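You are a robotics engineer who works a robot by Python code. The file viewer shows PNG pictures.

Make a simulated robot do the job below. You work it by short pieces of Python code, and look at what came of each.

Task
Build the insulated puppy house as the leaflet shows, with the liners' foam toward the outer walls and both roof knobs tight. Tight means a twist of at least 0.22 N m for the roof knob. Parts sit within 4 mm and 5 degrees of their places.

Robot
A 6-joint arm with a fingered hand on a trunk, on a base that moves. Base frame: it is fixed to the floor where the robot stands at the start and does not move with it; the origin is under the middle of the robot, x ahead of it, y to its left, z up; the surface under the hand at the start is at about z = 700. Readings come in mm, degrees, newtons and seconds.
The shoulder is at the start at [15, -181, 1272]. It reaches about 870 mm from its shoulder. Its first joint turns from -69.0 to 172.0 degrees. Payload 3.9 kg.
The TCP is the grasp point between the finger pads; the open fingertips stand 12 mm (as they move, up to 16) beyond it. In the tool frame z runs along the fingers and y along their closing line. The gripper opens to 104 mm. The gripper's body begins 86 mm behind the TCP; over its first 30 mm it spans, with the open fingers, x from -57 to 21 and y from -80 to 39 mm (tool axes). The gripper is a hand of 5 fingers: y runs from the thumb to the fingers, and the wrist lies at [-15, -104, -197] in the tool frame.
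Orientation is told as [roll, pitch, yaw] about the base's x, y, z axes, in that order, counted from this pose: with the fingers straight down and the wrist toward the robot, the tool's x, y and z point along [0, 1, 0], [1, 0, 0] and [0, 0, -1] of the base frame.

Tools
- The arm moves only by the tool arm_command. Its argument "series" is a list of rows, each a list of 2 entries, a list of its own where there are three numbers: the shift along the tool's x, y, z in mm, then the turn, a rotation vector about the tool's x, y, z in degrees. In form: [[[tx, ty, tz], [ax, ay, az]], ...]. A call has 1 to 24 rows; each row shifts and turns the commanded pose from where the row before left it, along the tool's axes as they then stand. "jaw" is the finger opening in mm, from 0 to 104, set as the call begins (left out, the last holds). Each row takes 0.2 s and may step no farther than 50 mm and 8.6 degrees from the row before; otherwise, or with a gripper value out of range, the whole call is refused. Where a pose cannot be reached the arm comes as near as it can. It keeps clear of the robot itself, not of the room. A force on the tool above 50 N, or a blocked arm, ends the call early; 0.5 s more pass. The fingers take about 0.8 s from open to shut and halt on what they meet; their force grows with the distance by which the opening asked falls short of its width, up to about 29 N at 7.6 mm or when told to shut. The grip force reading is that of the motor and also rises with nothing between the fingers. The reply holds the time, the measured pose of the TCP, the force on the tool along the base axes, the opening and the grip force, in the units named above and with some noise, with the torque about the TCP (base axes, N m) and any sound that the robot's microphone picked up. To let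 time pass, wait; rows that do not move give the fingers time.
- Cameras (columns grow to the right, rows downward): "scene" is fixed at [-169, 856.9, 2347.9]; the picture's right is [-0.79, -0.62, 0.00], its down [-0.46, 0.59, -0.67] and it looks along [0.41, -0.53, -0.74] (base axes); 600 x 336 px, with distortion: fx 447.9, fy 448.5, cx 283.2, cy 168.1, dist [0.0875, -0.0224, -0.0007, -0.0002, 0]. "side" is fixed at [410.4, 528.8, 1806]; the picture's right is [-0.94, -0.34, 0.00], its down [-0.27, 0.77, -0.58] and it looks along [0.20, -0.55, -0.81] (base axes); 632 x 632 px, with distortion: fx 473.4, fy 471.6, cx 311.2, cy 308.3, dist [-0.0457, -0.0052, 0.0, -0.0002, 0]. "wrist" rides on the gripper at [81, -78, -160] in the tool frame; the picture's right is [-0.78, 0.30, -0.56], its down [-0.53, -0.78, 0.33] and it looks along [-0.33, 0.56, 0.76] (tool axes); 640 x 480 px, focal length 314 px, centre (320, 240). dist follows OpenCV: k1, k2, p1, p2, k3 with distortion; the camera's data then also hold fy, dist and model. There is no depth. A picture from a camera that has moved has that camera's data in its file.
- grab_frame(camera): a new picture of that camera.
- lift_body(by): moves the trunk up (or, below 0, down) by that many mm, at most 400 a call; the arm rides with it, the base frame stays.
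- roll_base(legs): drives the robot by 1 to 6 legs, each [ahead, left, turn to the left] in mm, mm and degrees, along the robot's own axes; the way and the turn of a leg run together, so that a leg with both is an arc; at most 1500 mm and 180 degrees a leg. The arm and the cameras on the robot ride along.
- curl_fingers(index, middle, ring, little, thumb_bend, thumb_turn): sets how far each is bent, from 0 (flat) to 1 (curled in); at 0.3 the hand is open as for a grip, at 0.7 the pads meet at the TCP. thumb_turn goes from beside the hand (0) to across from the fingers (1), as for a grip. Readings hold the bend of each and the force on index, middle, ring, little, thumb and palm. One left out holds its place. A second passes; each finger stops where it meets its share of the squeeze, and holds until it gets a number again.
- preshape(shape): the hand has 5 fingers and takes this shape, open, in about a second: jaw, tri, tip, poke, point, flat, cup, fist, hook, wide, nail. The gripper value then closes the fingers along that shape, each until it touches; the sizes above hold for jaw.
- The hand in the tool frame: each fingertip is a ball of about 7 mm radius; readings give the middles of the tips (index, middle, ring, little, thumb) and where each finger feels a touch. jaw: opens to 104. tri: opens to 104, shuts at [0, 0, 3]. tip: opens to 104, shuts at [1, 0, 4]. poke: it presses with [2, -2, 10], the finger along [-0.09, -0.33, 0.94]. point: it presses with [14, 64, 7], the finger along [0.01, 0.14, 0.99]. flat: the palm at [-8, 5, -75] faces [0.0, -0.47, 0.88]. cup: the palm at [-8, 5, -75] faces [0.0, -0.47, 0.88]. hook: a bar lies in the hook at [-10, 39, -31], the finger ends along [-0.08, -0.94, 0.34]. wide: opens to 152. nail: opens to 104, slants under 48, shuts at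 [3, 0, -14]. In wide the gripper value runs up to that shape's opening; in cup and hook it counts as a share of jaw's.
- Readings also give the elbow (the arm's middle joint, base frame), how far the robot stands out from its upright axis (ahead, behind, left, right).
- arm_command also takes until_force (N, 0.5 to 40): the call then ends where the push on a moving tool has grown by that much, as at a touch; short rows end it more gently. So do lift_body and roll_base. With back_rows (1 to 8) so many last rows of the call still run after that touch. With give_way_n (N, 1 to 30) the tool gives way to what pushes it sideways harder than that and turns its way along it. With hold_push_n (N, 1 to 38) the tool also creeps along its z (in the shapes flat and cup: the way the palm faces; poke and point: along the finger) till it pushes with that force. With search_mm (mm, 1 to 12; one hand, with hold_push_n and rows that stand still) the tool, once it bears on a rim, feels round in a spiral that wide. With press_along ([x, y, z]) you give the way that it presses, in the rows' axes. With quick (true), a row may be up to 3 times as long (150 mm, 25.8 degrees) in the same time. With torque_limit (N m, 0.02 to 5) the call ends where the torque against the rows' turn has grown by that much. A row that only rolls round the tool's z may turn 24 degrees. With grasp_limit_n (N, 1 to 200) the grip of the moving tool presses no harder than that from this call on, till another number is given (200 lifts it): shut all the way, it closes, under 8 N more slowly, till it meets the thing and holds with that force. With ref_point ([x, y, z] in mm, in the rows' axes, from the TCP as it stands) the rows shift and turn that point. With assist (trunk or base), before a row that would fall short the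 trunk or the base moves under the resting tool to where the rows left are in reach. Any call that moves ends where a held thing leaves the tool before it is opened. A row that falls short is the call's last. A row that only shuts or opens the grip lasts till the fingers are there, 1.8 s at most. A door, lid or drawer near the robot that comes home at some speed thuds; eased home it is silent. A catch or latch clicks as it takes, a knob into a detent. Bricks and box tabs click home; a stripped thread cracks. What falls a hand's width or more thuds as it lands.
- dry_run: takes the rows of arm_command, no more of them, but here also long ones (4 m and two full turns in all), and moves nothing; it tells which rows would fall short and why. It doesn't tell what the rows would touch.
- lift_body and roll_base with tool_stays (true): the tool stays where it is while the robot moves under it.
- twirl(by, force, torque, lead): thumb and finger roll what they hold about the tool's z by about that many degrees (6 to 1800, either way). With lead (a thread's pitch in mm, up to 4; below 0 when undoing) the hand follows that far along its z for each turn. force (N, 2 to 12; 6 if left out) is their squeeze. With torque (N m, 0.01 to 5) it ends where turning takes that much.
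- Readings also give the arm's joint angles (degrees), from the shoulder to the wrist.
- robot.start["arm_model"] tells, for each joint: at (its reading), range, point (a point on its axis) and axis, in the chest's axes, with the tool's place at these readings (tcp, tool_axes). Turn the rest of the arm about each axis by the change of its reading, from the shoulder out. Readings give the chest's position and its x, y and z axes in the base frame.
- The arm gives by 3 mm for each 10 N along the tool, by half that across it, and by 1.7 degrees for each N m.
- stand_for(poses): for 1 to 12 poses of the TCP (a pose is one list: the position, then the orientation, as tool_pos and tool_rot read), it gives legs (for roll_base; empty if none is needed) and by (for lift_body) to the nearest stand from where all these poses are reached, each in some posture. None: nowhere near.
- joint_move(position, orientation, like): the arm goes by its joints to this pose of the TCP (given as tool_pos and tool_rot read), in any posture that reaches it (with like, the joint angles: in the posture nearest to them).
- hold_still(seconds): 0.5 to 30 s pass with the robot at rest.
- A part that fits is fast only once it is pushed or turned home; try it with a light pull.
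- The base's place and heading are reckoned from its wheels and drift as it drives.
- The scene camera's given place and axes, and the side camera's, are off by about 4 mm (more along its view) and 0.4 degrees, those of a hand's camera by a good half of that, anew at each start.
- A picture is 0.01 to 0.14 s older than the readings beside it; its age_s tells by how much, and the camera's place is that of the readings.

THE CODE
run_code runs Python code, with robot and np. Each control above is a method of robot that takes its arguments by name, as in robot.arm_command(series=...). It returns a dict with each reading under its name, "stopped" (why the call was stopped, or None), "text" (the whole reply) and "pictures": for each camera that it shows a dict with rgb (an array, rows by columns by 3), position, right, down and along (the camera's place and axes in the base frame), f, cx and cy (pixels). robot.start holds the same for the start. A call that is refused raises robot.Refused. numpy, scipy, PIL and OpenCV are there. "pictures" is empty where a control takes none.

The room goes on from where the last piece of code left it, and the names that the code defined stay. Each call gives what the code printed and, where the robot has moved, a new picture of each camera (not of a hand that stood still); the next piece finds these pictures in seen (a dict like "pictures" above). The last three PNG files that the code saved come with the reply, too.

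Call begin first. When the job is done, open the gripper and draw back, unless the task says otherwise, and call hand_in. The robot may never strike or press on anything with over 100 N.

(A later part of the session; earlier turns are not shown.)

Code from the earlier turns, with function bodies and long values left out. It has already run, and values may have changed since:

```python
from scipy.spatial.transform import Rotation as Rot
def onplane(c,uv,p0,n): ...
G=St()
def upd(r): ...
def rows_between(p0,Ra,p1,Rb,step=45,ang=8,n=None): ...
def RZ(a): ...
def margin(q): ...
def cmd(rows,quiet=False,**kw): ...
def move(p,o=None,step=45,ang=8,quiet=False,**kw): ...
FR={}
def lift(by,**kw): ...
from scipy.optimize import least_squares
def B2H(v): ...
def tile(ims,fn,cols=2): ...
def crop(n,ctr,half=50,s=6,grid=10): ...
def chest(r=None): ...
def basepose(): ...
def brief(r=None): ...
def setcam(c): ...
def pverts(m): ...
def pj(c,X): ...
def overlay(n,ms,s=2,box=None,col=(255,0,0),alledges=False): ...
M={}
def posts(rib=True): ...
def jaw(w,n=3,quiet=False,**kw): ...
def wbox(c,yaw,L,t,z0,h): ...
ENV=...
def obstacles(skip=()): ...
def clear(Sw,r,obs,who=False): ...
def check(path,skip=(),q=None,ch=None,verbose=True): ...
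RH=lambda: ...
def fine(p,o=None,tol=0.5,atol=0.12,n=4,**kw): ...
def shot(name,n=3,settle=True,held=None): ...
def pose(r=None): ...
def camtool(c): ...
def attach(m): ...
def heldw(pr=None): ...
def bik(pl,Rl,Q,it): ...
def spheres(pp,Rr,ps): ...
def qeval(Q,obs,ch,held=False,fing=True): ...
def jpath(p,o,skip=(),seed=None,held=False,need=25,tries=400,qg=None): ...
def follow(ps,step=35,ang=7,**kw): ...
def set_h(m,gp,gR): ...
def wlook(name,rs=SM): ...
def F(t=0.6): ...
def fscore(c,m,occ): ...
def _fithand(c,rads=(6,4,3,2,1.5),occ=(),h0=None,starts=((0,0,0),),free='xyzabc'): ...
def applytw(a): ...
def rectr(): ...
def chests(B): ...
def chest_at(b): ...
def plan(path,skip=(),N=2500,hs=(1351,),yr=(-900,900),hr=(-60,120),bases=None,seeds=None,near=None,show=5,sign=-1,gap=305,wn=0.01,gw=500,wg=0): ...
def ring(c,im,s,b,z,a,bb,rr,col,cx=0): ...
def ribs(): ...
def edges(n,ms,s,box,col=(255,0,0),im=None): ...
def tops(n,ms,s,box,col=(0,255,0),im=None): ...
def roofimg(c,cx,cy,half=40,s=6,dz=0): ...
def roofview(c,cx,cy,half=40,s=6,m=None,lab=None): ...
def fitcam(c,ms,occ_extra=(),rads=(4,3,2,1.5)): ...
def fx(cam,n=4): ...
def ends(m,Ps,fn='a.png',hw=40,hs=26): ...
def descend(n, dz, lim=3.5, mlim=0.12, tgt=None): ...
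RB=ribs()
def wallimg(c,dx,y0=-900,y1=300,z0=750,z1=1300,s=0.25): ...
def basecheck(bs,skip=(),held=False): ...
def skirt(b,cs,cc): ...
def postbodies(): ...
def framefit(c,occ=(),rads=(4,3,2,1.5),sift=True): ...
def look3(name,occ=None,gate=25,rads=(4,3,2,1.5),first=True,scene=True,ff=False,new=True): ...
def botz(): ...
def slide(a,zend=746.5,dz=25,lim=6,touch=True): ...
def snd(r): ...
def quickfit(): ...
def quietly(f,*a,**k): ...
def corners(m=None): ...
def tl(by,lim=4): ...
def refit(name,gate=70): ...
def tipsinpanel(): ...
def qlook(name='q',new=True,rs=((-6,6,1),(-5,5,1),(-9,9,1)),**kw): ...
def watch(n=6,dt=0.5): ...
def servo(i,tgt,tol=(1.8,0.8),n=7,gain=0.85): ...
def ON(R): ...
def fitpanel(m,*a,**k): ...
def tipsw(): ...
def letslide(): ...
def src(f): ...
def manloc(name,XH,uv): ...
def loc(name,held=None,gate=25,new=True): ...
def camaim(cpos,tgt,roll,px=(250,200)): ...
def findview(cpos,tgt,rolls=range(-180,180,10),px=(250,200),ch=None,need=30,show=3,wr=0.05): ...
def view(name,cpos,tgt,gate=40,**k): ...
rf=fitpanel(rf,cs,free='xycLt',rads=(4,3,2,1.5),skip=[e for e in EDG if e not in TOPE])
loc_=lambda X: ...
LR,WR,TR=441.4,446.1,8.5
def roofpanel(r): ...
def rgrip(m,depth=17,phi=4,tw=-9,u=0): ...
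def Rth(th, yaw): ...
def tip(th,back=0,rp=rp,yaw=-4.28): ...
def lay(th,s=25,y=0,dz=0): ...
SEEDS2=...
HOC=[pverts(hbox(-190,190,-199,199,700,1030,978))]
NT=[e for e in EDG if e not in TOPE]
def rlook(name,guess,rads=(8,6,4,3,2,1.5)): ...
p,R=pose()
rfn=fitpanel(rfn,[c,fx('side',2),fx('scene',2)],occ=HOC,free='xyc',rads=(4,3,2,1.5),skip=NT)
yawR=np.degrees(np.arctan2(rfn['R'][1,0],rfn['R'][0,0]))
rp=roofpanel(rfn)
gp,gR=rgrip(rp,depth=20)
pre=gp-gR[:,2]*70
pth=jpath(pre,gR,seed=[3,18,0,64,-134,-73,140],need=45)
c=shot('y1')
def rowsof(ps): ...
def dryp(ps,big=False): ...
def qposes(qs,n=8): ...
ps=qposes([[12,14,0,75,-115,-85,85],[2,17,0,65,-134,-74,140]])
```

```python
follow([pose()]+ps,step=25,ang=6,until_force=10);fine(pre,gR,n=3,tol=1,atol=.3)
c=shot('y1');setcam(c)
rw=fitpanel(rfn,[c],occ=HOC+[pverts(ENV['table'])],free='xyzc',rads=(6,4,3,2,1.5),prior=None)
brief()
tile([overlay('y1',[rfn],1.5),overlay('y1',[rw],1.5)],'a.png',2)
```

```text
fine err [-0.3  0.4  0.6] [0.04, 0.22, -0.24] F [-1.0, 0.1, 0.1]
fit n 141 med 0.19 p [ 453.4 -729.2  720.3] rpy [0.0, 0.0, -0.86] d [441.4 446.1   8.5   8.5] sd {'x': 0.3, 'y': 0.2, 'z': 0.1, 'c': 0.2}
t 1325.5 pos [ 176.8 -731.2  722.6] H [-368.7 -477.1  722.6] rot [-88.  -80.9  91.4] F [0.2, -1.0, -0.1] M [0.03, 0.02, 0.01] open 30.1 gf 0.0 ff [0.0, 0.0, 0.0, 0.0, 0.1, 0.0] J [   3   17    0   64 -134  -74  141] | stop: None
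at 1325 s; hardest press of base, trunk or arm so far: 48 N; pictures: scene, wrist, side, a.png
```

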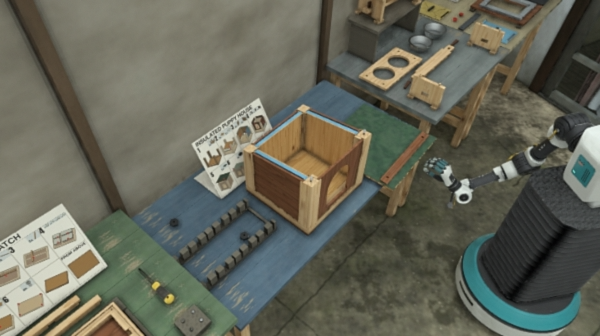

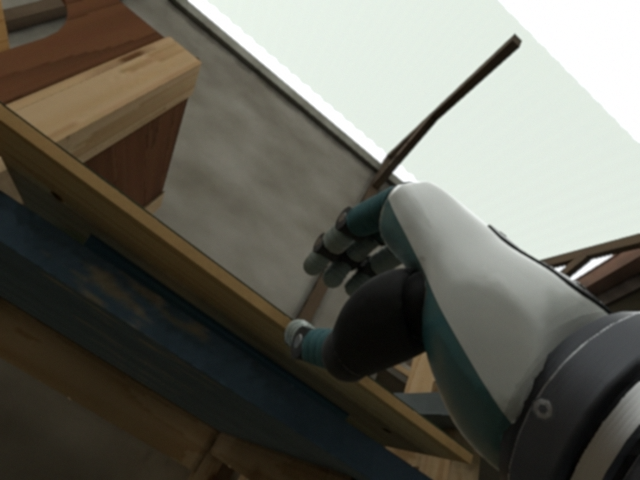

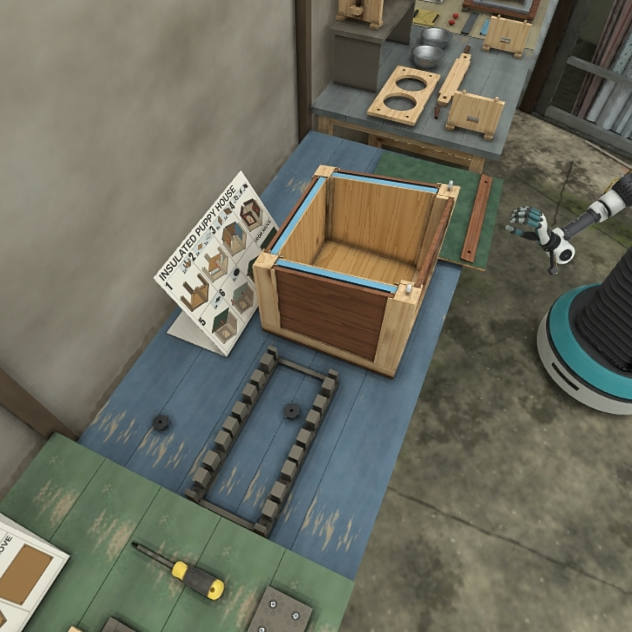

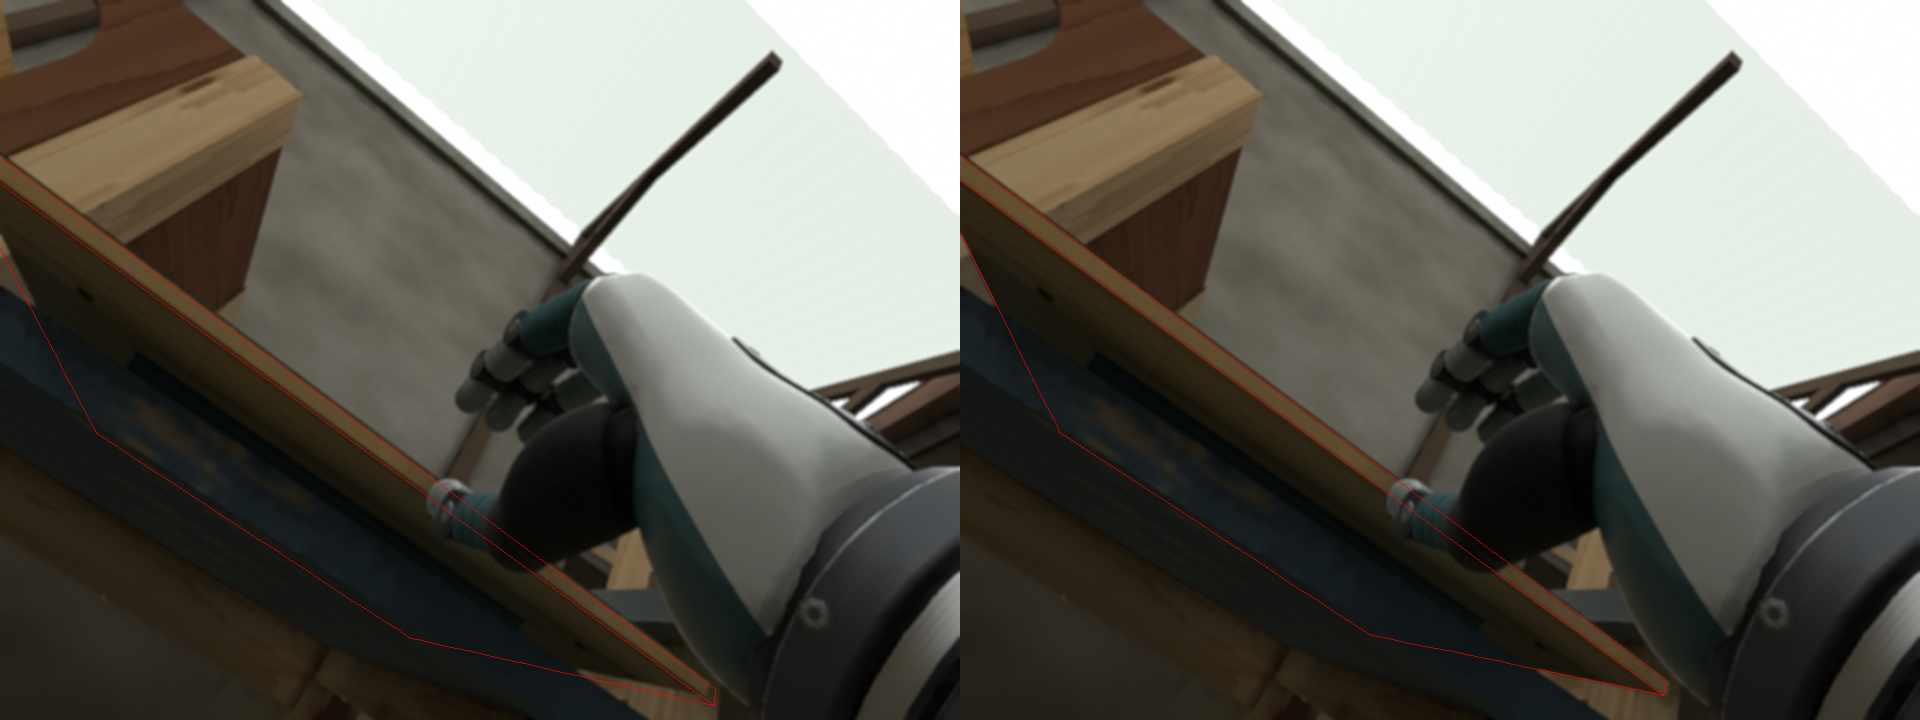

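```python
jaw(36,3,quiet=True)
r=move(gp-gR[:,2]*22+[0,0,2],gR,step=8,until_force=3)
c2=shot('y2');setcam(c2)
rw=fitpanel(rw,[FR['y1'],c2],occ=HOC+[pverts(ENV['table'])],free='xyzc',rads=(6,4,3,2,1.5),prior=None)
rw2=fitpanel(rw,[c2],occ=HOC+[pverts(ENV['table'])],free='xyzc',rads=(3,2,1.5),prior=None)
tile([overlay('y2',[rfn],1.5),overlay('y2',[rw],1.5)],'a.png',2)
p,R=pose();print([(p+R@t).round(1).tolist() for t in np.array(G.r['fingertips'])])
```

```text
t 1328.9 pos [ 224.5 -728.5  724.4] H [-321.3 -471.   724.4] rot [-85.9 -81.3  88.9] F [0.0, 0.0, 0.4] M [0.02, -0.03, -0.01] open 35.3 gf 0.0 ff [0.0, 0.1, 0.0, 0.0, 0.0, 0.0] J [   9   20    0   56 -133  -73  145] | stop: None
fit n 240 med 0.32 p [ 453.8 -729.1  720.3] rpy [0.0, 0.0, -0.8] d [441.4 446.1   8.5   8.5] sd {'x': 0.2, 'y': 0.3, 'z': 0.1, 'c': 0.2}
fit n 98 med 0.09 p [ 462.2 -745.3  724.2] rpy [0.0, 0.0, -0.57] d [441.4 446.1   8.5   8.5] sd {'x': 1.8, 'y': 3.1, 'z': 0.9, 'c': 0.2}
[[228.3, -718.8, 747.9], [229.8, -735.5, 751.1], [226.8, -751.7, 754.1], [214.6, -766.7, 758.9], [227.0, -732.3, 698.4]]
at 1329 s; hardest press of base, trunk or arm so far: 48 N; pictures: scene, wrist, side, a.png
```

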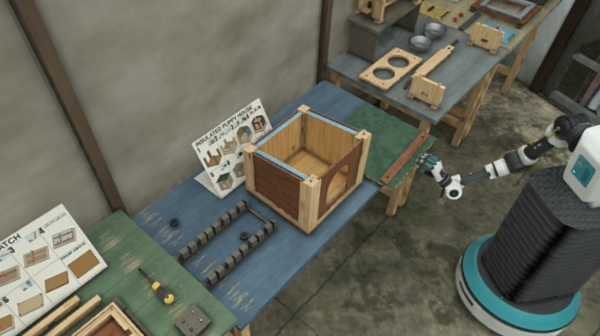

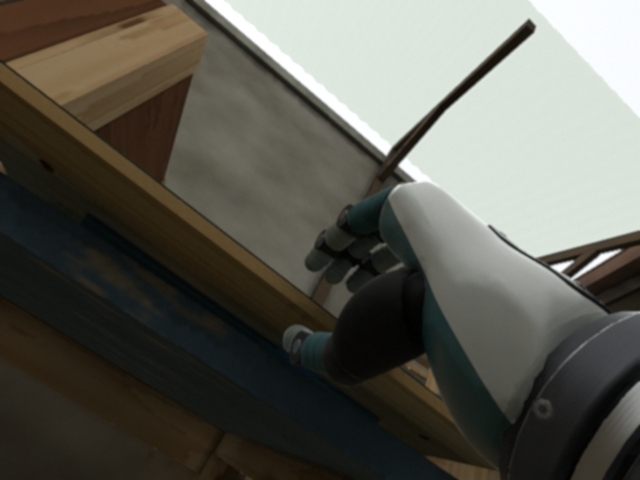

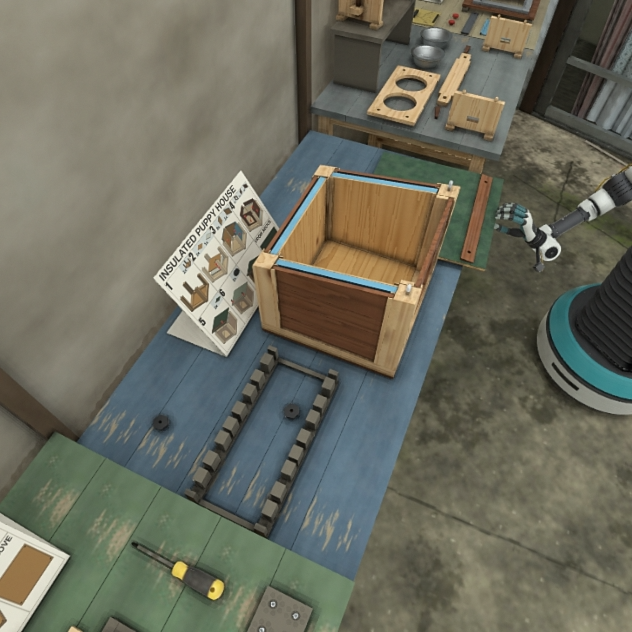

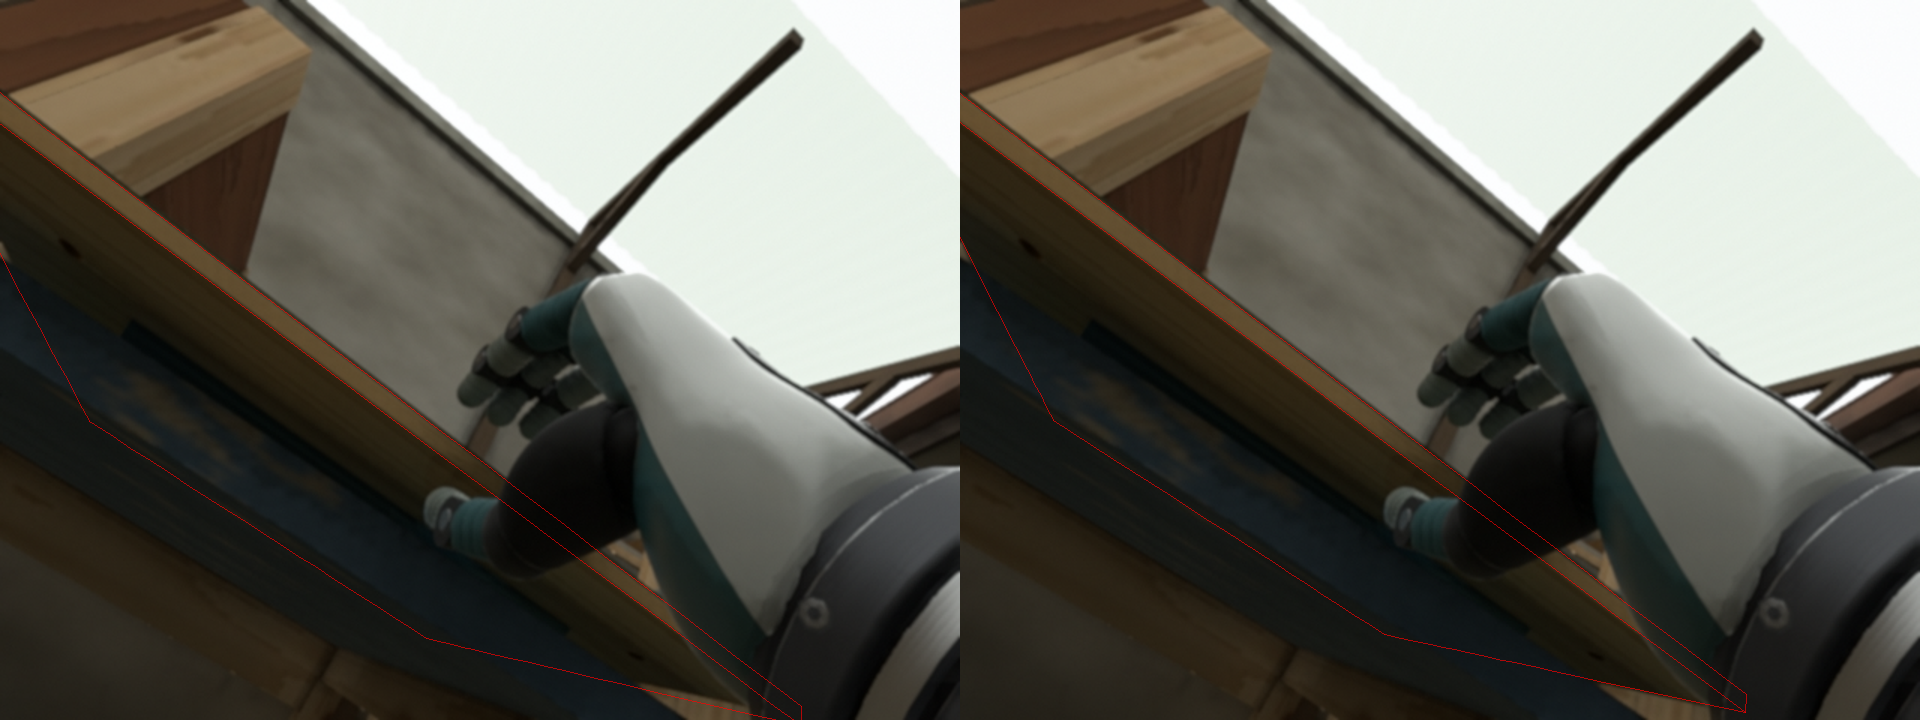

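```python
def blob(c,u,r=7,dark=True):
    g=c['rgb'].astype(float).sum(2);x,y=int(round(u[0])),int(round(u[1]))
    for it in range(3):
        P=g[y-r:y+r+1,x-r:x+r+1];bg=np.median(P);w=(bg-P) if dark else (P-bg);w=np.clip(w-0.4*w.max(),0,None)
        yy,xx=np.mgrid[-r:r+1,-r:r+1];cx_,cy_=x+(w*xx).sum()/w.sum(),y+(w*yy).sum()/w.sum();x,y=int(round(cx_)),int(round(cy_))
    return np.array([cx_,cy_])
obs_=[('y1',(56,196.5),1),('y1',(385,428),-1),('y2',(46.5,165),1),('y2',(424,438),-1)]
uvs=[blob(FR[k],u,6) for k,u,s in obs_];print(uvs)
def f(x):
    return np.concatenate([pj(FR[k],(x[:3]+RZ(x[3])@[-159.2,s*176,0])[None])[0]-u for (k,_,s),u in zip(obs_,uvs)])
s=least_squares(f,np.r_[rw['p'],-0.8]);print(s.x,s.fun.round(1))
tile([crop(k,u,20,10,5) for (k,_,_),u in zip(obs_,uvs)],'a.png',4)
```

```text
[array([ 56.3, 196.2]), array([386.2, 429.9]), array([ 45.8, 165.2]), array([423.6, 437. ])]
[ 448.1 -728.9  719.1   -0.7] [-0.1  0.2 -0.3  0.5  0.1 -0.2  0.2 -0.4]
at 1329 s; hardest press of base, trunk or arm so far: 48 N; pictures: a.png
```

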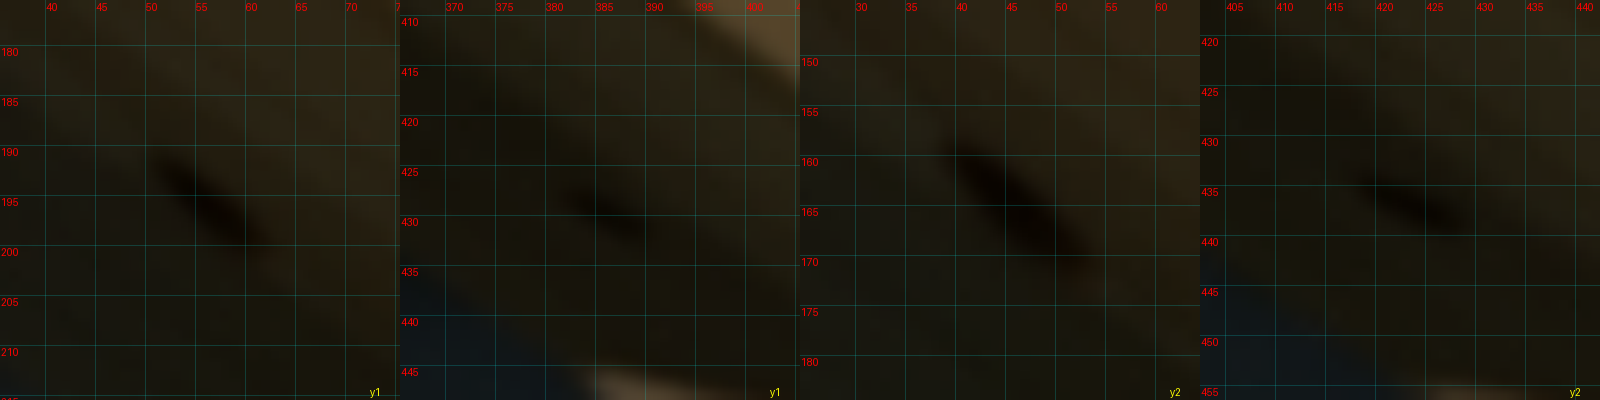

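```python
rw=dict(rw,p=np.array([450.5,-729.0,719.2]),R=RZ(-0.75));yawR=-0.75
rp=roofpanel(rw);gp,gR=rgrip(rp,depth=20)
r=move(gp,gR,step=5,until_force=3)
assert not r['stopped']
fine(gp,gR,n=2,tol=1,atol=.4)
jaw(26,2,quiet=True)
r=jaw(0,7,grasp_limit_n=200)
print(r['fingertips'],r['mean force'])
attach(rp);G.pin0=G.h['R'].T@(-G.h['p']);print(G.pin0)
c=shot('y3',held=heldw());setcam(c)
overlay('y3',[heldw()],1.6).save('a.png')
```

```text
t 1331.2 pos [ 248.4 -725.2  724.9] H [-297.7 -466.   724.9] rot [-85.2 -81.   88.4] F [-0.3, 0.3, -0.3] M [0.01, 0.01, -0.03] open 35.3 gf 0.2 ff [0.0, 0.0, 0.0, 0.0, 0.1, 0.0] J [  13   21    0   51 -134  -72  147] | stop: None
fine err [-1.  -1.9  0.9] [-0.06, -0.13, 0.1] F [0.4, -0.4, 0.2]
t 1336.6 pos [ 251.3 -724.4  723.9] H [-294.8 -465.   723.9] rot [-86.4 -80.7  90.1] F [-0.1, -0.9, -0.6] M [-0.05, 0.02, 0.04] open 0.1 gf 29.0 ff [14.7, 5.9, 3.4, 0.0, 29.1, 0.1] J [  14   21    0   50 -135  -72  148] | stop: None
[[5.9, 7.8, 3.5], [-12.0, 5.8, 1.9], [-27.4, 3.1, -0.6], [-41.8, 4.3, -11.6], [1.4, -11.3, 3.2]] [0.42, -0.71, 0.05]
[ -2.    0.5 419.9]
at 1337 s; hardest press of base, trunk or arm so far: 48 N; pictures: scene, wrist, side, a.png
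```

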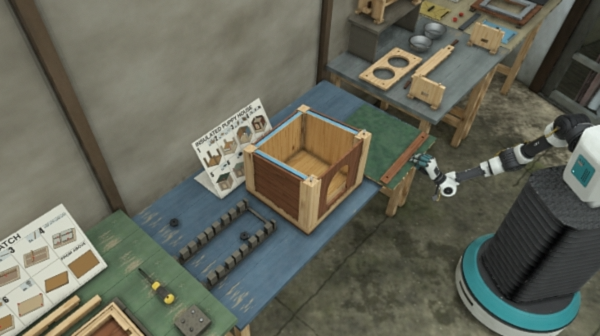

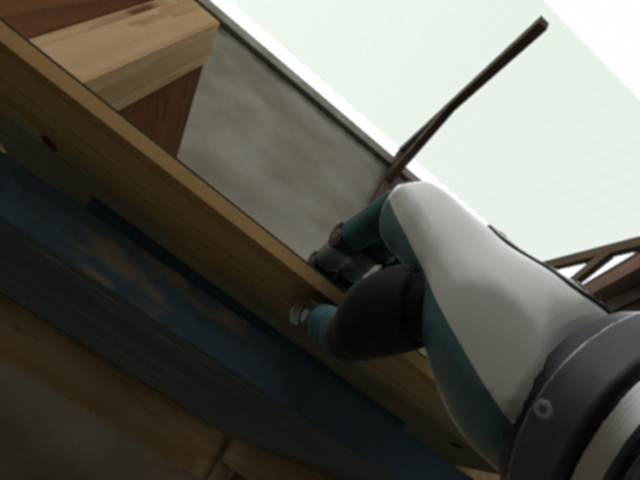

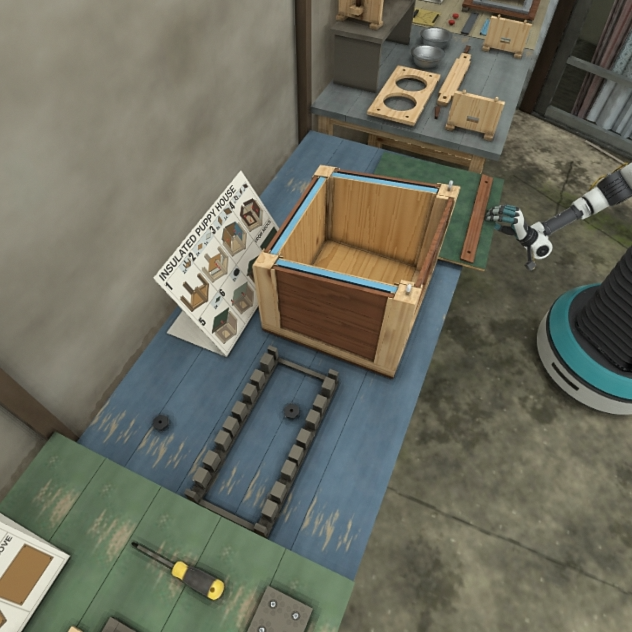

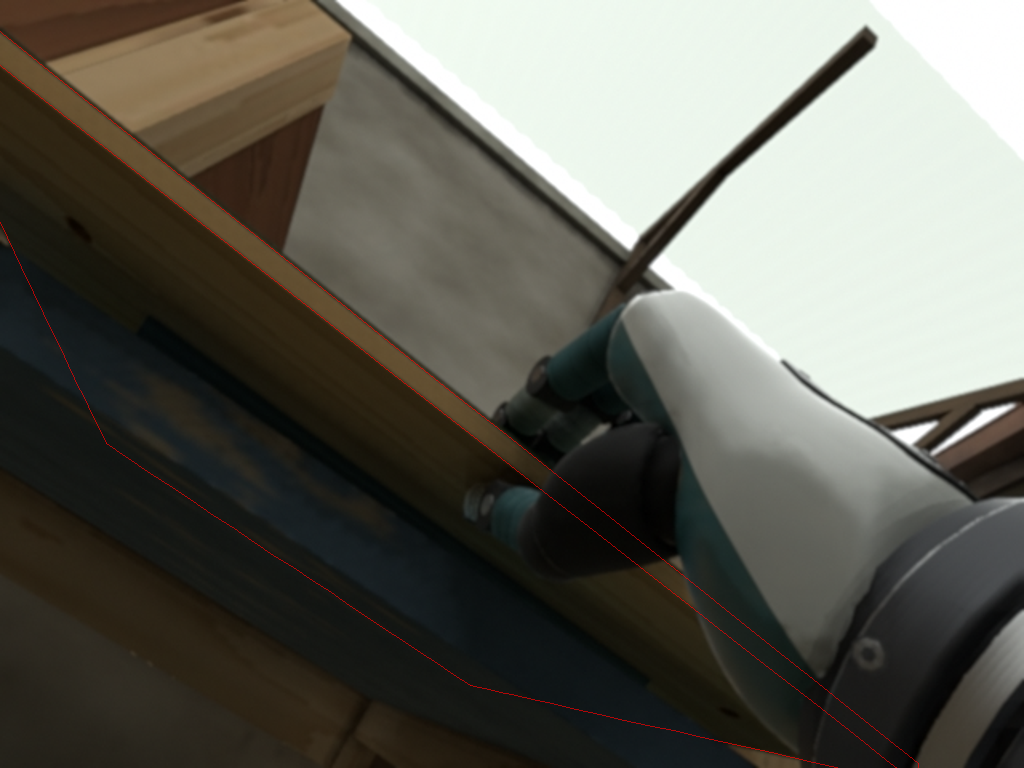

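```python
def bkf(th): return np.interp(th,[0,12,20,30,40,50,60,70,80,90],[0,2,8,22,47,82,127,177,230,285])
def arc(ths,f,n_per=1,lim=25,**kw):
    ps=[f(t) for t in ths];rows=[];last=pose()
    for b in ps: rows+=rows_between(last[0],last[1],b[0],b[1],48,8.4);last=b
    for i in range(0,len(rows),24):
        r=cmd(rows[i:i+24],quiet=True,**kw)
        if r['stopped']: print('STOP',r['stopped']);break
    r2=upd(robot.hold_still(seconds=0.5));print('p',pose()[0],'F',RZ(G.D[2])@np.array(r2['mean force']),'M',r2['moment'],r2['finger forces'],r2['opening'],np.round(r2['joint angles']));return r
ft=lambda t: tip(t,bkf(t),rp,yawR)
arc(np.arange(0.5,6.1,0.5),ft)
arc(np.arange(7,30.1,1.5),ft)
c=shot('y4',held=heldw());setcam(c)
overlay('y4',[heldw()],1.6).save('a.png');print(G.r['fingertips'])
```

```text
p [ 254.7 -725.9  761.3] F [ 1.2 -0.9 -5.2] M [0.02, 0.05, 0.01] [15.2, 5.9, 3.6, 0.1, 29.9, 0.0] 0.0 [   7.   24.    0.   67. -124.  -61.  137.]
p [ 284.3 -726.   911.6] F [ 1.1 -0.2 -7. ] M [0.06, 0.03, -0.05] [16.7, 5.7, 3.0, 0.0, 30.9, 0.0] 0.1 [  8.  33.   0. 106. -55. -50.  74.]
[[6.6, 7.4, 3.9], [-12.1, 5.9, 2.8], [-28.8, 2.3, -0.3], [-41.8, 4.3, -11.6], [-1.0, -10.7, 2.9]]
at 1346 s; hardest press of base, trunk or arm so far: 48 N; pictures: scene, wrist, side, a.png
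```

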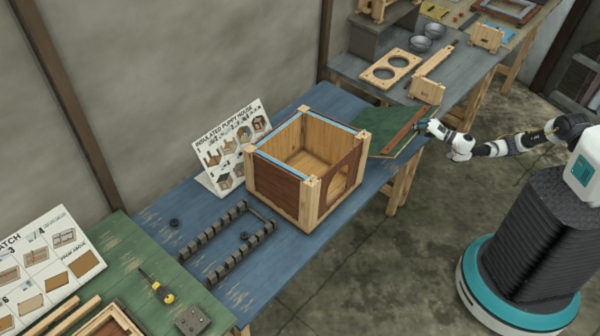

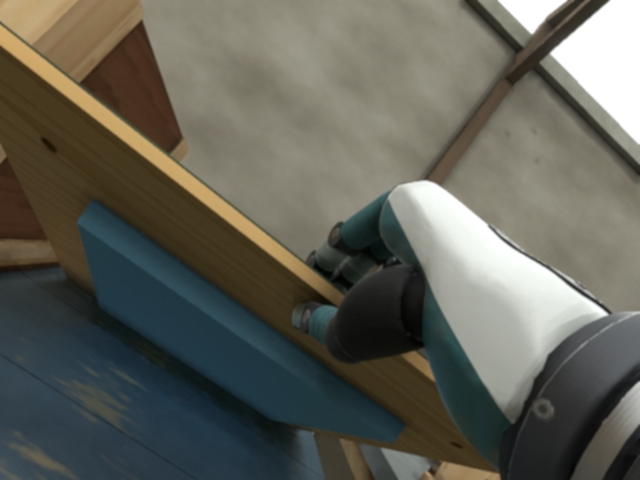

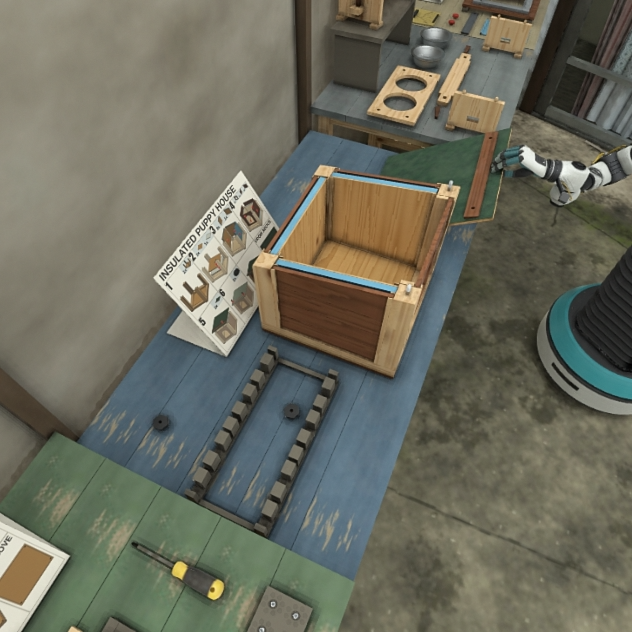

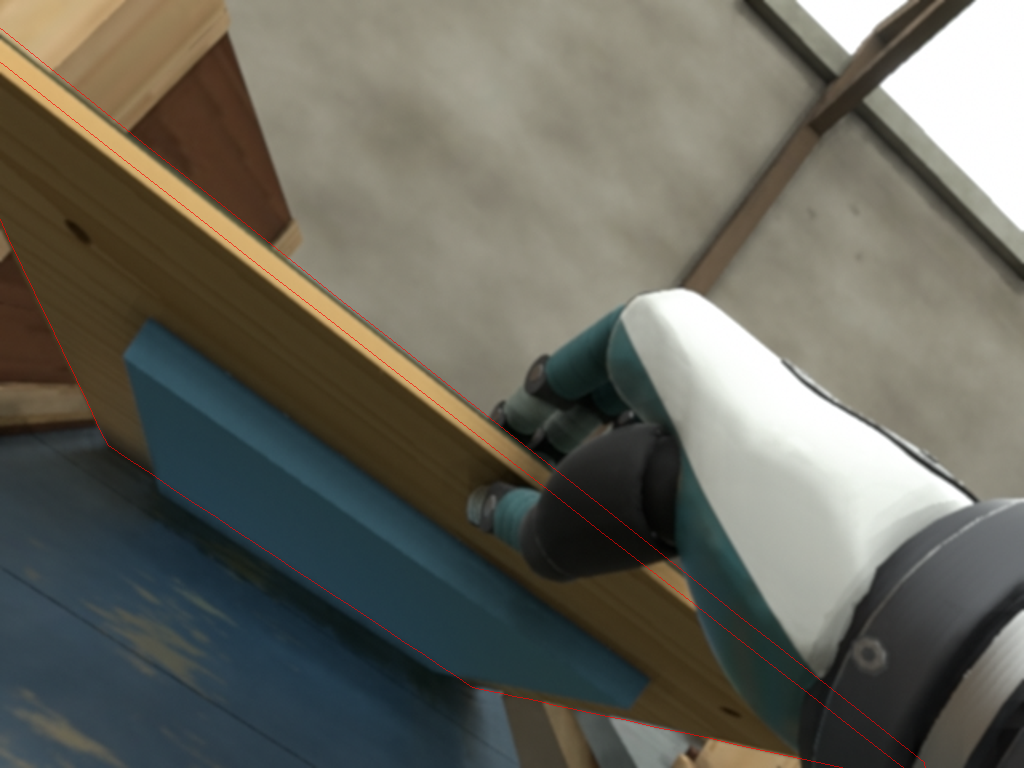

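```python
c=FR['y4'];m=fitpanel(heldw(),[c,fx('side',2),fx('scene',2)],occ=HOC,free='xyzabc',rads=(3,2,1.5))
p,R=camtool(c);print('pin',m['R'].T@(p-m['p']))
def inpl(u,dy):
    X=onplane(c,np.array(u)/1.6-.19,m['p']+m['R'][:,1]*(-TR/2-dy),m['R'][:,1]);return (m['R'].T@(X-m['p'])).round(1)
for nm,u,dy in (('FLtop',(150,319),0),('FRtop',(651,680),0),('FLbot',(124,357),16.5),('FRbot',(634,708),16.5),('BLbot',(160,490),16.5),('BRbot',(440,672),16.5),('holeL',(78,230),0),('holeR',(730,712),0)): print(nm,inpl(u,dy))
for k in ('linF','l2F','l3F','doorF','brF'):
    V=np.array([B2H(v) for v in pverts(M[k])]);print(k,V.min(0),V.max(0))
V=np.array([[B2H(v) for v in pverts(r)] for r in RB]);print([(v.min(0).round(1).tolist(),v.max(0).round(1).tolist()) for v in V[:8]])
crop('y4',(130,260),80,6,20).save('a.png')
```

```text
fit n 698 med 0.34 p [ 647.6 -731.3  703.8] rpy [60.46, 0.03, -90.97] d [446.1   8.5 441.4 441.4] sd {'x': 0.4, 'y': 0.2, 'z': 0.2, 'a': 0.1, 'b': 0.2, 'c': 0.1}
pin [  2.2   2.  417.3]
FLtop [-147.3   -4.2  348.9]
FRtop [152.7  -4.2 350.2]
FLbot [-144.8  -20.8  339.5]
FRbot [147.7 -20.8 348.9]
BLbot [-146.2  -20.7   66.9]
BRbot [151.  -20.8  78. ]
holeL [-174.4   -4.3  381.2]
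holeR [178.5  -4.2 379.5]
linF [ 148.7 -150.   746.5] [168.7 150.  978.5]
l2F [-140.5  158.2  746.5] [ 140.5  178.2 1021.5]
l3F [-140.5 -178.2  746.5] [ 140.5 -158.2 1021.5]
doorF [-185.3 -150.   746.5] [-175.3  150.  1026.5]
brF [ 175.  -150.   746.5] [185. 150. 976.]
[([-189.5, -199.5, 746.5], [-144.0, -153.3, 1030.8]), ([-144.0, -156.5, 746.5], [-132.5, -153.5, 1024.4]), ([-144.0, -183.0, 746.5], [-132.5, -180.0, 1024.4]), ([-144.0, -199.5, 746.5], [-132.5, -196.5, 1024.4]), ([-173.7, -153.3, 746.5], [-170.7, -141.5, 1028.5]), ([-189.8, -153.3, 746.5], [-186.8, -141.5, 1030.8]), ([-189.5, 153.3, 746.5], [-144.0, 199.5, 1030.8]), ([-144.0, 153.5, 746.5], [-132.5, 156.5, 1024.4])]
at 1346 s; hardest press of base, trunk or arm so far: 48 N; pictures: a.png
```

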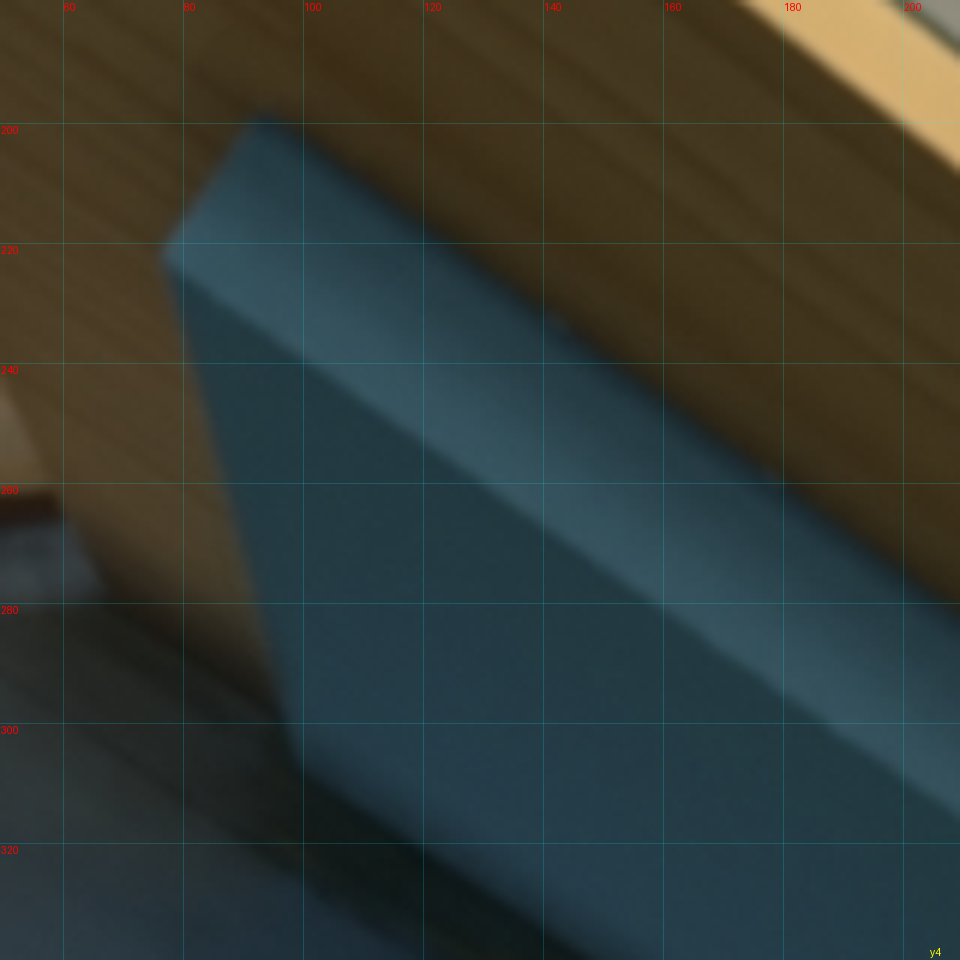

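```python
def sf(th): return np.interp(th,[8,14,30,45,70,90],[20.4,15,15,22,40,52])
fl=lambda t: lay(t,sf(t))
ENV.pop('roof')
hang=(fl(90)[0]+RH()@[65,0,0],fl(90)[1]);print(hang[0])
for t in (65,60):
    print('S1 ->',t);plan([hang,fl(90),fl(75),fl(t)],N=3000,hs=(1351,),yr=(-700,-200),hr=(30,80),gap=250,gw=150,show=3)
    print('S2',t,'->8');plan([fl(t),fl(45),fl(30),fl(18),fl(8),(fl(8)[0]-RH()@[60,0,0],fl(8)[1])],N=5000,hs=(1351,1300),yr=(-750,-300),hr=(40,90),gap=400,gw=300,seeds=SEEDS2,show=4)
```

```text
[ 837.2 -298.  1345.6]
S1 -> 65
 base [  43. -492.   48. 1351.] gap 251 marg 7 det 0.48 clr 90 q0 [ 97.  15.   0.  21. -15. -82.  26.] q1 [ 53. -14.   0. 105. -51. -99.  12.]
 base [  45. -476.   46. 1351.] gap 251 marg 6 det 0.69 clr 92 q0 [ 94.  15.   0.  27. -13. -85.  24.] q1 [ 53. -15.   0. 107. -50. -99.  10.]
 base [  43. -517.   51. 1351.] gap 250 marg 7 det 0.39 clr 85 q0 [ 98.  17.   0.  18. -16. -81.  28.] q1 [ 54. -11.   0. 104. -51. -99.  14.]
S2 65 ->8
 base [-234. -598.   74. 1351.] gap 521 marg 33 det 0.93 clr 51 q0 [ 69.  39.   0.  53. -20. -73.  34.] q1 [   8.   10.    0.   66. -115.  -76.  108.]
 base [-238. -605.   76. 1351.] gap 524 marg 35 det 0.89 clr 51 q0 [ 69.  41.   0.  51. -20. -72.  34.] q1 [   8.   12.    0.   65. -113.  -77.  108.]
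 base [-195. -655.   78. 1300.] gap 478 marg 30 det 1.02 clr 51 q0 [ 78.  36.   0.  49. -28. -77.  33.] q1 [  12.    7.    0.   71. -115.  -75.   97.]
 base [-192. -674.   80. 1351.] gap 474 marg 30 det 1.00 clr 51 q0 [ 69.  38.   0.  52. -26. -76.  38.] q1 [  16.    7.    0.   56. -116.  -81.  107.]
S1 -> 60
 base [  40. -543.   56. 1351.] gap 251 marg 7 det 0.33 clr 72 q0 [ 99.  21.   0.  17. -18. -80.  29.] q1 [ 48. -15.   0. 107. -60. -93.  15.]
 base [  42. -512.   53. 1351.] gap 252 marg 5 det 0.70 clr 75 q0 [ 94.  20.   0.  28. -14. -86.  26.] q1 [ 47. -17.   0. 111. -59. -93.  11.]
 base [  42. -522.   55. 1351.] gap 251 marg 5 det 0.73 clr 72 q0 [ 93.  21.   0.  29. -15. -86.  26.] q1 [ 47. -15.   0. 111. -59. -94.  13.]
S2 60 ->8
 base [-241. -638.   77. 1300.] gap 525 marg 36 det 1.00 clr 51 q0 [ 71.  38.   0.  55. -27. -74.  34.] q1 [  12.   13.    0.   71. -110.  -74.   99.]
 base [-226. -685.   80. 1300.] gap 506 marg 35 det 1.00 clr 51 q0 [ 74.  36.   0.  49. -32. -73.  37.] q1 [  17.   12.    0.   63. -111.  -76.   99.]
 base [-281. -596.   73. 1300.] gap 568 marg 38 det 0.91 clr 51 q0 [ 76.  37.   0.  46. -26. -67.  32.] q1 [  10.   15.    0.   72. -109.  -70.  102.]
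 base [-246. -637.   78. 1351.] gap 530 marg 36 det 0.96 clr 51 q0 [ 61.  41.   0.  58. -23. -73.  40.] q1 [  13.   13.    0.   59. -112.  -78.  109.]
at 1346 s; hardest press of base, trunk or arm so far: 48 N; pictures: none, as the robot has not moved
```

```python
def ck(title,b,z,ps,q):
    print(title,b,z);return check(ps,q=q,ch=chest_at(np.r_[b,z]))
for hd,bx,by in ((76,-420,-850),(76,-400,-880),(70,-420,-850)):
    ck('tip',(bx,by,hd),1200,[ft(45),ft(60),ft(75),ft(90),(ft(90)[0]+[0,-30,70],ft(90)[1])],[30,60,0,100,0,-75,50])
hang0=(np.array([800,-570,1345.]),hang[1])
ck('S1',(10,-650,76),1351,[hang0,hang,fl(90),fl(80),fl(72),fl(65)],[80,60,0,50,0,-90,20])
ck('S1',(0,-620,74),1351,[hang0,hang,fl(90),fl(80),fl(72),fl(65)],[80,60,0,50,0,-90,20])
ck('S2',(-235,-610,76),1351,[fl(72),fl(65),fl(45),fl(30),fl(18),fl(8)],[70,40,0,50,-20,-72,34])
```

```text
tip (-420, -850, 76) 1200
    [ 313.2 -725.2 1000.3] q [-24.  73.   0. 121. -15. -94.  97.] ok False marg 21 det 0.01 clr 131 ('post0', 17)
    [ 338.4 -725.5 1066. ] q [   2.   55.    0.  123.   -7. -111.   64.] ok False marg 4 det 0.07 clr 165 ('greyit', 2)
    [ 363.6 -725.9 1106.8] q [   7.   80.    0.  129.   48. -102.   89.] ok False marg 0 det 0.04 clr 173 ('greyit', 2)
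    [ 391.  -726.2 1119.9] q [ 23.  94.   0.  95.  70. -95.  68.] ok False marg 5 det 0.15 clr 186 ('post0', 17)
    [ 391.  -756.2 1189.9] q [  53.   79.    0.   81.   44. -111.   41.] ok False marg 0 det 0.07 clr 216 ('greyit', 2)
tip (-400, -880, 76) 1200
    [ 313.2 -725.2 1000.3] q [-24.  74.   0. 121. -16. -95.  99.] ok False marg 20 det 0.02 clr 137 ('greyit', 2)
    [ 338.4 -725.5 1066. ] q [  -0.   58.    0.  123.   -6. -107.   70.] ok False marg 8 det 0.11 clr 146 ('greyit', 2)
    [ 363.6 -725.9 1106.8] q [   6.   84.    0.  127.   50. -101.   93.] ok False marg 0 det 0.07 clr 157 ('greyit', 2)
    [ 391.  -726.2 1119.9] q [  52.   64.    0.   88.   35. -115.   44.] ok False marg 0 det 0.04 clr 178 ('post0', 17)
    [ 391.  -756.2 1189.9] q [  39.   91.    0.   88.   61. -103.   52.] ok False marg 0 det 0.08 clr 195 ('greyit', 2)
tip (-420, -850, 70) 1200
    [ 313.2 -725.2 1000.3] q [ -8.  53.   0. 114. -28. -78.  80.] ok False marg 27 det 0.03 clr 157 ('greyit', 2)
    [ 338.4 -725.5 1066. ] q [-17.  90.   0. 122.  17. -85. 102.] ok False marg 22 det 0.12 clr 167 ('greyit', 2)
    [ 363.6 -725.9 1106.8] q [  24.   67.    0.  112.   37. -108.   66.] ok False marg 7 det 0.09 clr 157 ('greyit', 2)
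    [ 391.  -726.2 1119.9] q [ 23.  89.   0.  84.  60. -83.  53.] ok False marg 11 det 0.09 clr 182 ('greyit', 2)
    [ 391.  -756.2 1189.9] q [ 29.  94.   0.  81.  64. -87.  47.] ok False marg 21 det 0.00 clr 188 ('greyit', 2)
S1 (10, -650, 76) 1351
    [ 800. -570. 1345.] q [  61.   69.    0.   82.   29. -115.   35.] ok False marg 0 det 0.16 clr 145 ('wall', 17)
    [ 837.2 -298.  1345.6] q [-66. 145.   0.   2. 153. -68.  32.] ok False marg 0 det 0.11 clr 178 ('wall', 17)
    [ 772.4 -293.4 1345.6] q [-66. 147.   0.   2. 160. -89.  31.] ok False marg 0 det 0.40 clr 209 ('wall', 17)
    [ 707.5 -288.7 1346.8] q [ -66.  147.    0.    2.  164. -115.   18.] ok False marg 0 det 0.38 clr 296 ('stud-1', 1)
    [ 655.4 -285.  1339.4] q [ -66.  147.    0.    2.  164. -115.    8.] ok False marg 0 det 0.38 clr 296 ('stud-1', 1)
    [ 610.3 -281.8 1327.3] q [ -66.  147.    0.    2.  164. -115.   -2.] ok False marg 0 det 0.38 clr 296 ('stud-1', 1)
S1 (0, -620, 74) 1351
    [ 800. -570. 1345.] q [  41.   88.    0.   85.   55. -107.   46.] ok False marg 8 det 0.10 clr 149 ('wall', 17)
    [ 837.2 -298.  1345.6] q [109.  35.   0.   2. -26. -70.  29.] ok False marg 0 det 0.12 clr 180 ('wall', 17)
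    [ 772.4 -293.4 1345.6] q [139.  35.   0.   2. -46. -68.  46.] ok False marg 0 det 0.01 clr 197 ('wall', 17)
    [ 707.5 -288.7 1346.8] q [123.  30.   0.   2. -38. -87.  34.] ok False marg 0 det 0.01 clr 217 ('wall', 17)
    [ 655.4 -285.  1339.4] q [  60.   27.    0.   88.  -26. -108.   32.] ok False marg 6 det 1.08 clr 92 ('stud-1', 2)
    [ 610.3 -281.8 1327.3] q [  53.   20.    0.   98.  -37. -106.   30.] ok True marg 7 det 1.04 clr 55 ('stud-1', 2)
S2 (-235, -610, 76) 1351
    [ 655.4 -285.  1339.4] q [109.  39.   0.   2. -43. -47.  40.] ok False marg 0 det 0.03 clr 255 ('post0', 2)
    [ 610.3 -281.8 1327.3] q [ 69.  41.   0.  51. -20. -73.  34.] ok False marg 0 det 0.01 clr 207 ('post0', 2)
    [ 490.3 -273.3 1262.4] q [ 32.  37.   0.  90. -36. -78.  51.] ok True marg 36 det 0.92 clr 141 ('post0', 2)
    [ 420.2 -268.3 1184.3] q [ 17.  26.   0.  91. -65. -70.  68.] ok True marg 38 det 0.93 clr 149 ('doorF', 18)
    [ 385.  -265.7 1107.3] q [ 10.  20.   0.  79. -90. -68.  91.] ok True marg 43 det 1.13 clr 86 ('doorF', 18)
    [ 373.7 -264.9 1038. ] q [  12.   18.    0.   58. -109.  -75.  112.] ok True marg 40 det 1.44 clr 51 ('doorF', 17)
at 1346 s; hardest press of base, trunk or arm so far: 48 N; pictures: none, as the robot has not moved
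```

```python
def bshift(b1,b2,z,pr,q,n=8):
    q=np.array(q,float)[None];md=9;mm_=99;mc=999;ok=True;q2=99
    for k in range(n+1):
        b=np.array(b1,float)+(np.array(b2,float)-b1)*k/n;ch=chest_at(np.r_[b,z])
        q,e,dt,pp,Rr,ps=bik((ch[1].T@(pr[0]-ch[0]))[None],(ch[1].T@pr[1])[None],q,12)
        ok&=e[0]<4e-3;md=min(md,-dt[0]);mm_=min(mm_,margin(q[0]));S,r=spheres(pp,Rr,ps);mc=min(mc,clear(S@ch[1].T+ch[0],r,obstacles())[0])
    print('  shift',b1,'->',b2,'ok',ok,'det %.2f marg %.0f clr %.0f'%(md,mm_,mc),q[0].round(0));G.qend=q[0]
S1,S2,S3=(20,-420,50),(-140,-470,58),(-275,-590,70)
ck('S1',S1,1351,[hang,fl(90),fl(82),fl(76)],[90,28,0,30,-8,-88,15])
bshift(S1,S2,1351,fl(76),G.qend)
ck('S2',S2,1351,[fl(76),fl(65),fl(55),fl(50)],G.qend)
bshift(S2,S3,1351,fl(50),G.qend)
ck('S3',S3,1351,[fl(50),fl(40),fl(30),fl(18),fl(8),(fl(8)[0]-RH()@[60,0,0],fl(8)[1])],G.qend)
b0=basepose()
check([ft(40),ft(50),ft(60),ft(70),ft(80),ft(90)])
ck('hang',b0,1351,[(ft(90)[0]+[0,-30,225],hang[1])],[90,28,0,30,-8,-88,15])
```

```text
S1 (20, -420, 50) 1351
    [ 837.2 -298.  1345.6] q [ 90.  25.   0.  36.  -9. -89.  18.] ok True marg 26 det 0.77 clr 169 ('wall', 17)
    [ 772.4 -293.4 1345.6] q [  77.   24.    0.   66.   -5. -107.   21.] ok True marg 8 det 1.17 clr 189 ('stud-1', 2)
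    [ 720.6 -289.7 1347.5] q [  67.   21.    0.   87.  -10. -113.   22.] ok True marg 2 det 1.11 clr 135 ('stud-1', 2)
    [ 681.4 -286.9 1344. ] q [  61.   17.    0.  100.  -17. -115.   20.] ok True marg 0 det 0.96 clr 104 ('stud-1', 2)
  shift (20, -420, 50) -> (-140, -470, 58) ok True det 0.96 marg 0 clr 104 [ 75.  30.   0.  58. -11. -87.  23.]
S2 (-140, -470, 58) 1351
    [ 681.4 -286.9 1344. ] q [ 75.  30.   0.  58. -11. -87.  23.] ok True marg 28 det 1.17 clr 181 ('stud-1', 2)
    [ 610.3 -281.8 1327.3] q [ 55.  28.   0.  89. -16. -93.  27.] ok True marg 22 det 1.08 clr 103 ('stud-1', 2)
    [ 548.  -277.4 1300.5] q [ 42.  22.   0. 106. -28. -91.  28.] ok True marg 22 det 0.86 clr 82 ('post0', 2)
    [ 518.5 -275.3 1282.8] q [ 35.  17.   0. 111. -36. -86.  28.] ok True marg 29 det 0.78 clr 96 ('post0', 2)
  shift (-140, -470, 58) -> (-275, -590, 70) ok True det 0.78 marg 29 clr 96 [ 47.  33.   0.  74. -32. -70.  44.]
S3 (-275, -590, 70) 1351
    [ 518.5 -275.3 1282.8] q [ 47.  33.   0.  74. -32. -70.  44.] ok True marg 45 det 1.09 clr 181 ('post0', 2)
    [ 464.9 -271.4 1238.6] q [ 33.  29.   0.  84. -46. -67.  54.] ok True marg 46 det 1.05 clr 183 ('post0', 2)
    [ 420.2 -268.3 1184.3] q [ 22.  23.   0.  84. -66. -62.  69.] ok True marg 46 det 1.05 clr 149 ('doorF', 18)
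    [ 385.  -265.7 1107.3] q [ 15.  19.   0.  73. -94. -61.  95.] ok True marg 42 det 1.16 clr 86 ('doorF', 18)
    [ 373.7 -264.9 1038. ] q [  17.   17.    0.   51. -114.  -70.  118.] ok True marg 40 det 1.43 clr 51 ('doorF', 17)
    [ 313.8 -260.7 1038. ] q [  12.   11.    0.   60. -117.  -72.  112.] ok True marg 34 det 1.53 clr 76 ('doorF', 17)
    [ 305.6 -725.1  973.5] q [ 20.  36.   0. 114. -28. -64.  50.] ok True marg 30 det 0.45 clr 234 ('grey', 2)
    [ 322.9 -725.3 1024.7] q [ 35.  39.   0. 113. -10. -79.  38.] ok True marg 29 det 0.47 clr 200 ('grey', 2)
    [ 338.4 -725.5 1066. ] q [ 52.  37.   0. 106.  -2. -92.  28.] ok True marg 23 det 0.58 clr 195 ('grey', 2)
    [ 355.1 -725.8 1096.2] q [  67.   34.    0.   93.    1. -100.   21.] ok True marg 15 det 0.78 clr 210 ('greyit', 2)
    [ 373.  -726.  1114.4] q [  81.   32.    0.   76.    1. -103.   16.] ok True marg 12 det 1.01 clr 223 ('greyit', 2)
    [ 391.  -726.2 1119.9] q [  94.   30.    0.   53.   -2. -102.   13.] ok True marg 12 det 1.06 clr 242 ('greyit', 2)
hang [-430.7 -839.3   50.3] 1351
    [ 391.  -756.2 1344.9] q [ 87.  30.   0.  42.  -5. -93.  16.] ok True marg 22 det 0.83 clr 407 ('greyit', 2)
at 1346 s; hardest press of base, trunk or arm so far: 48 N; pictures: none, as the robot has not moved
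```

```python
def holefit(c,m0=None,free='xyzabc',cams=(),occ=()):
    p,R=camtool(c);m=m0 or heldw((p,R))
    m=fitpanel(m,[c]+list(cams),occ=occ,free=free,rads=(5,3,2,1.5),verbose=False)
    pin=m['R'].T@(p-m['p']);dr=np.degrees(Rot.from_matrix(G.h['R'].T@R.T@m['R']).as_rotvec())
    print('pin',pin,'turn in hand',dr.round(2).tolist());return m
arc(np.arange(31.5,60.1,1.5),ft)
c=shot('y5',held=heldw());setcam(c);m=holefit(c,cams=[fx('side',1),fx('scene',1)],occ=HOC)
arc(np.arange(62,88.1,2),ft)
c=shot('y6',held=heldw());setcam(c);m=holefit(c,cams=[fx('side',1),fx('scene',1)],occ=HOC)
overlay('y6',[m],1.6).save('a.png');print(G.r['fingertips'],m['p'])
```

```text
p [ 338.8 -725.8 1063.5] F [ 0.9 -0.2 -7.6] M [0.08, -0.02, -0.03] [15.2, 7.0, 2.3, 0.0, 27.8, 0.0] 0.8 [ 51.  38.   0. 105.  -1. -90.  29.]
pin [  0.2   2.4 420.1] turn in hand [0.24, -0.32, -0.5]
p [ 386.8 -726.6 1123. ] F [  0.1  -0.2 -11.7] M [0.01, -0.03, 0.0] [15.0, 6.7, 2.8, 0.0, 24.8, 0.0] 1.1 [  92.   31.    0.   57.   -1. -102.   13.]
pin [  7.1  -1.8 428.6] turn in hand [-1.01, -1.36, -0.31]
[[3.5, 7.1, 4.9], [-10.3, 7.0, 4.9], [-27.4, 3.9, -0.2], [-41.8, 4.3, -11.6], [-1.5, -10.1, 3.3]] [ 398.4 -726.7  693.6]
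at 1356 s; hardest press of base, trunk or arm so far: 48 N; pictures: scene, wrist, side, a.png
```

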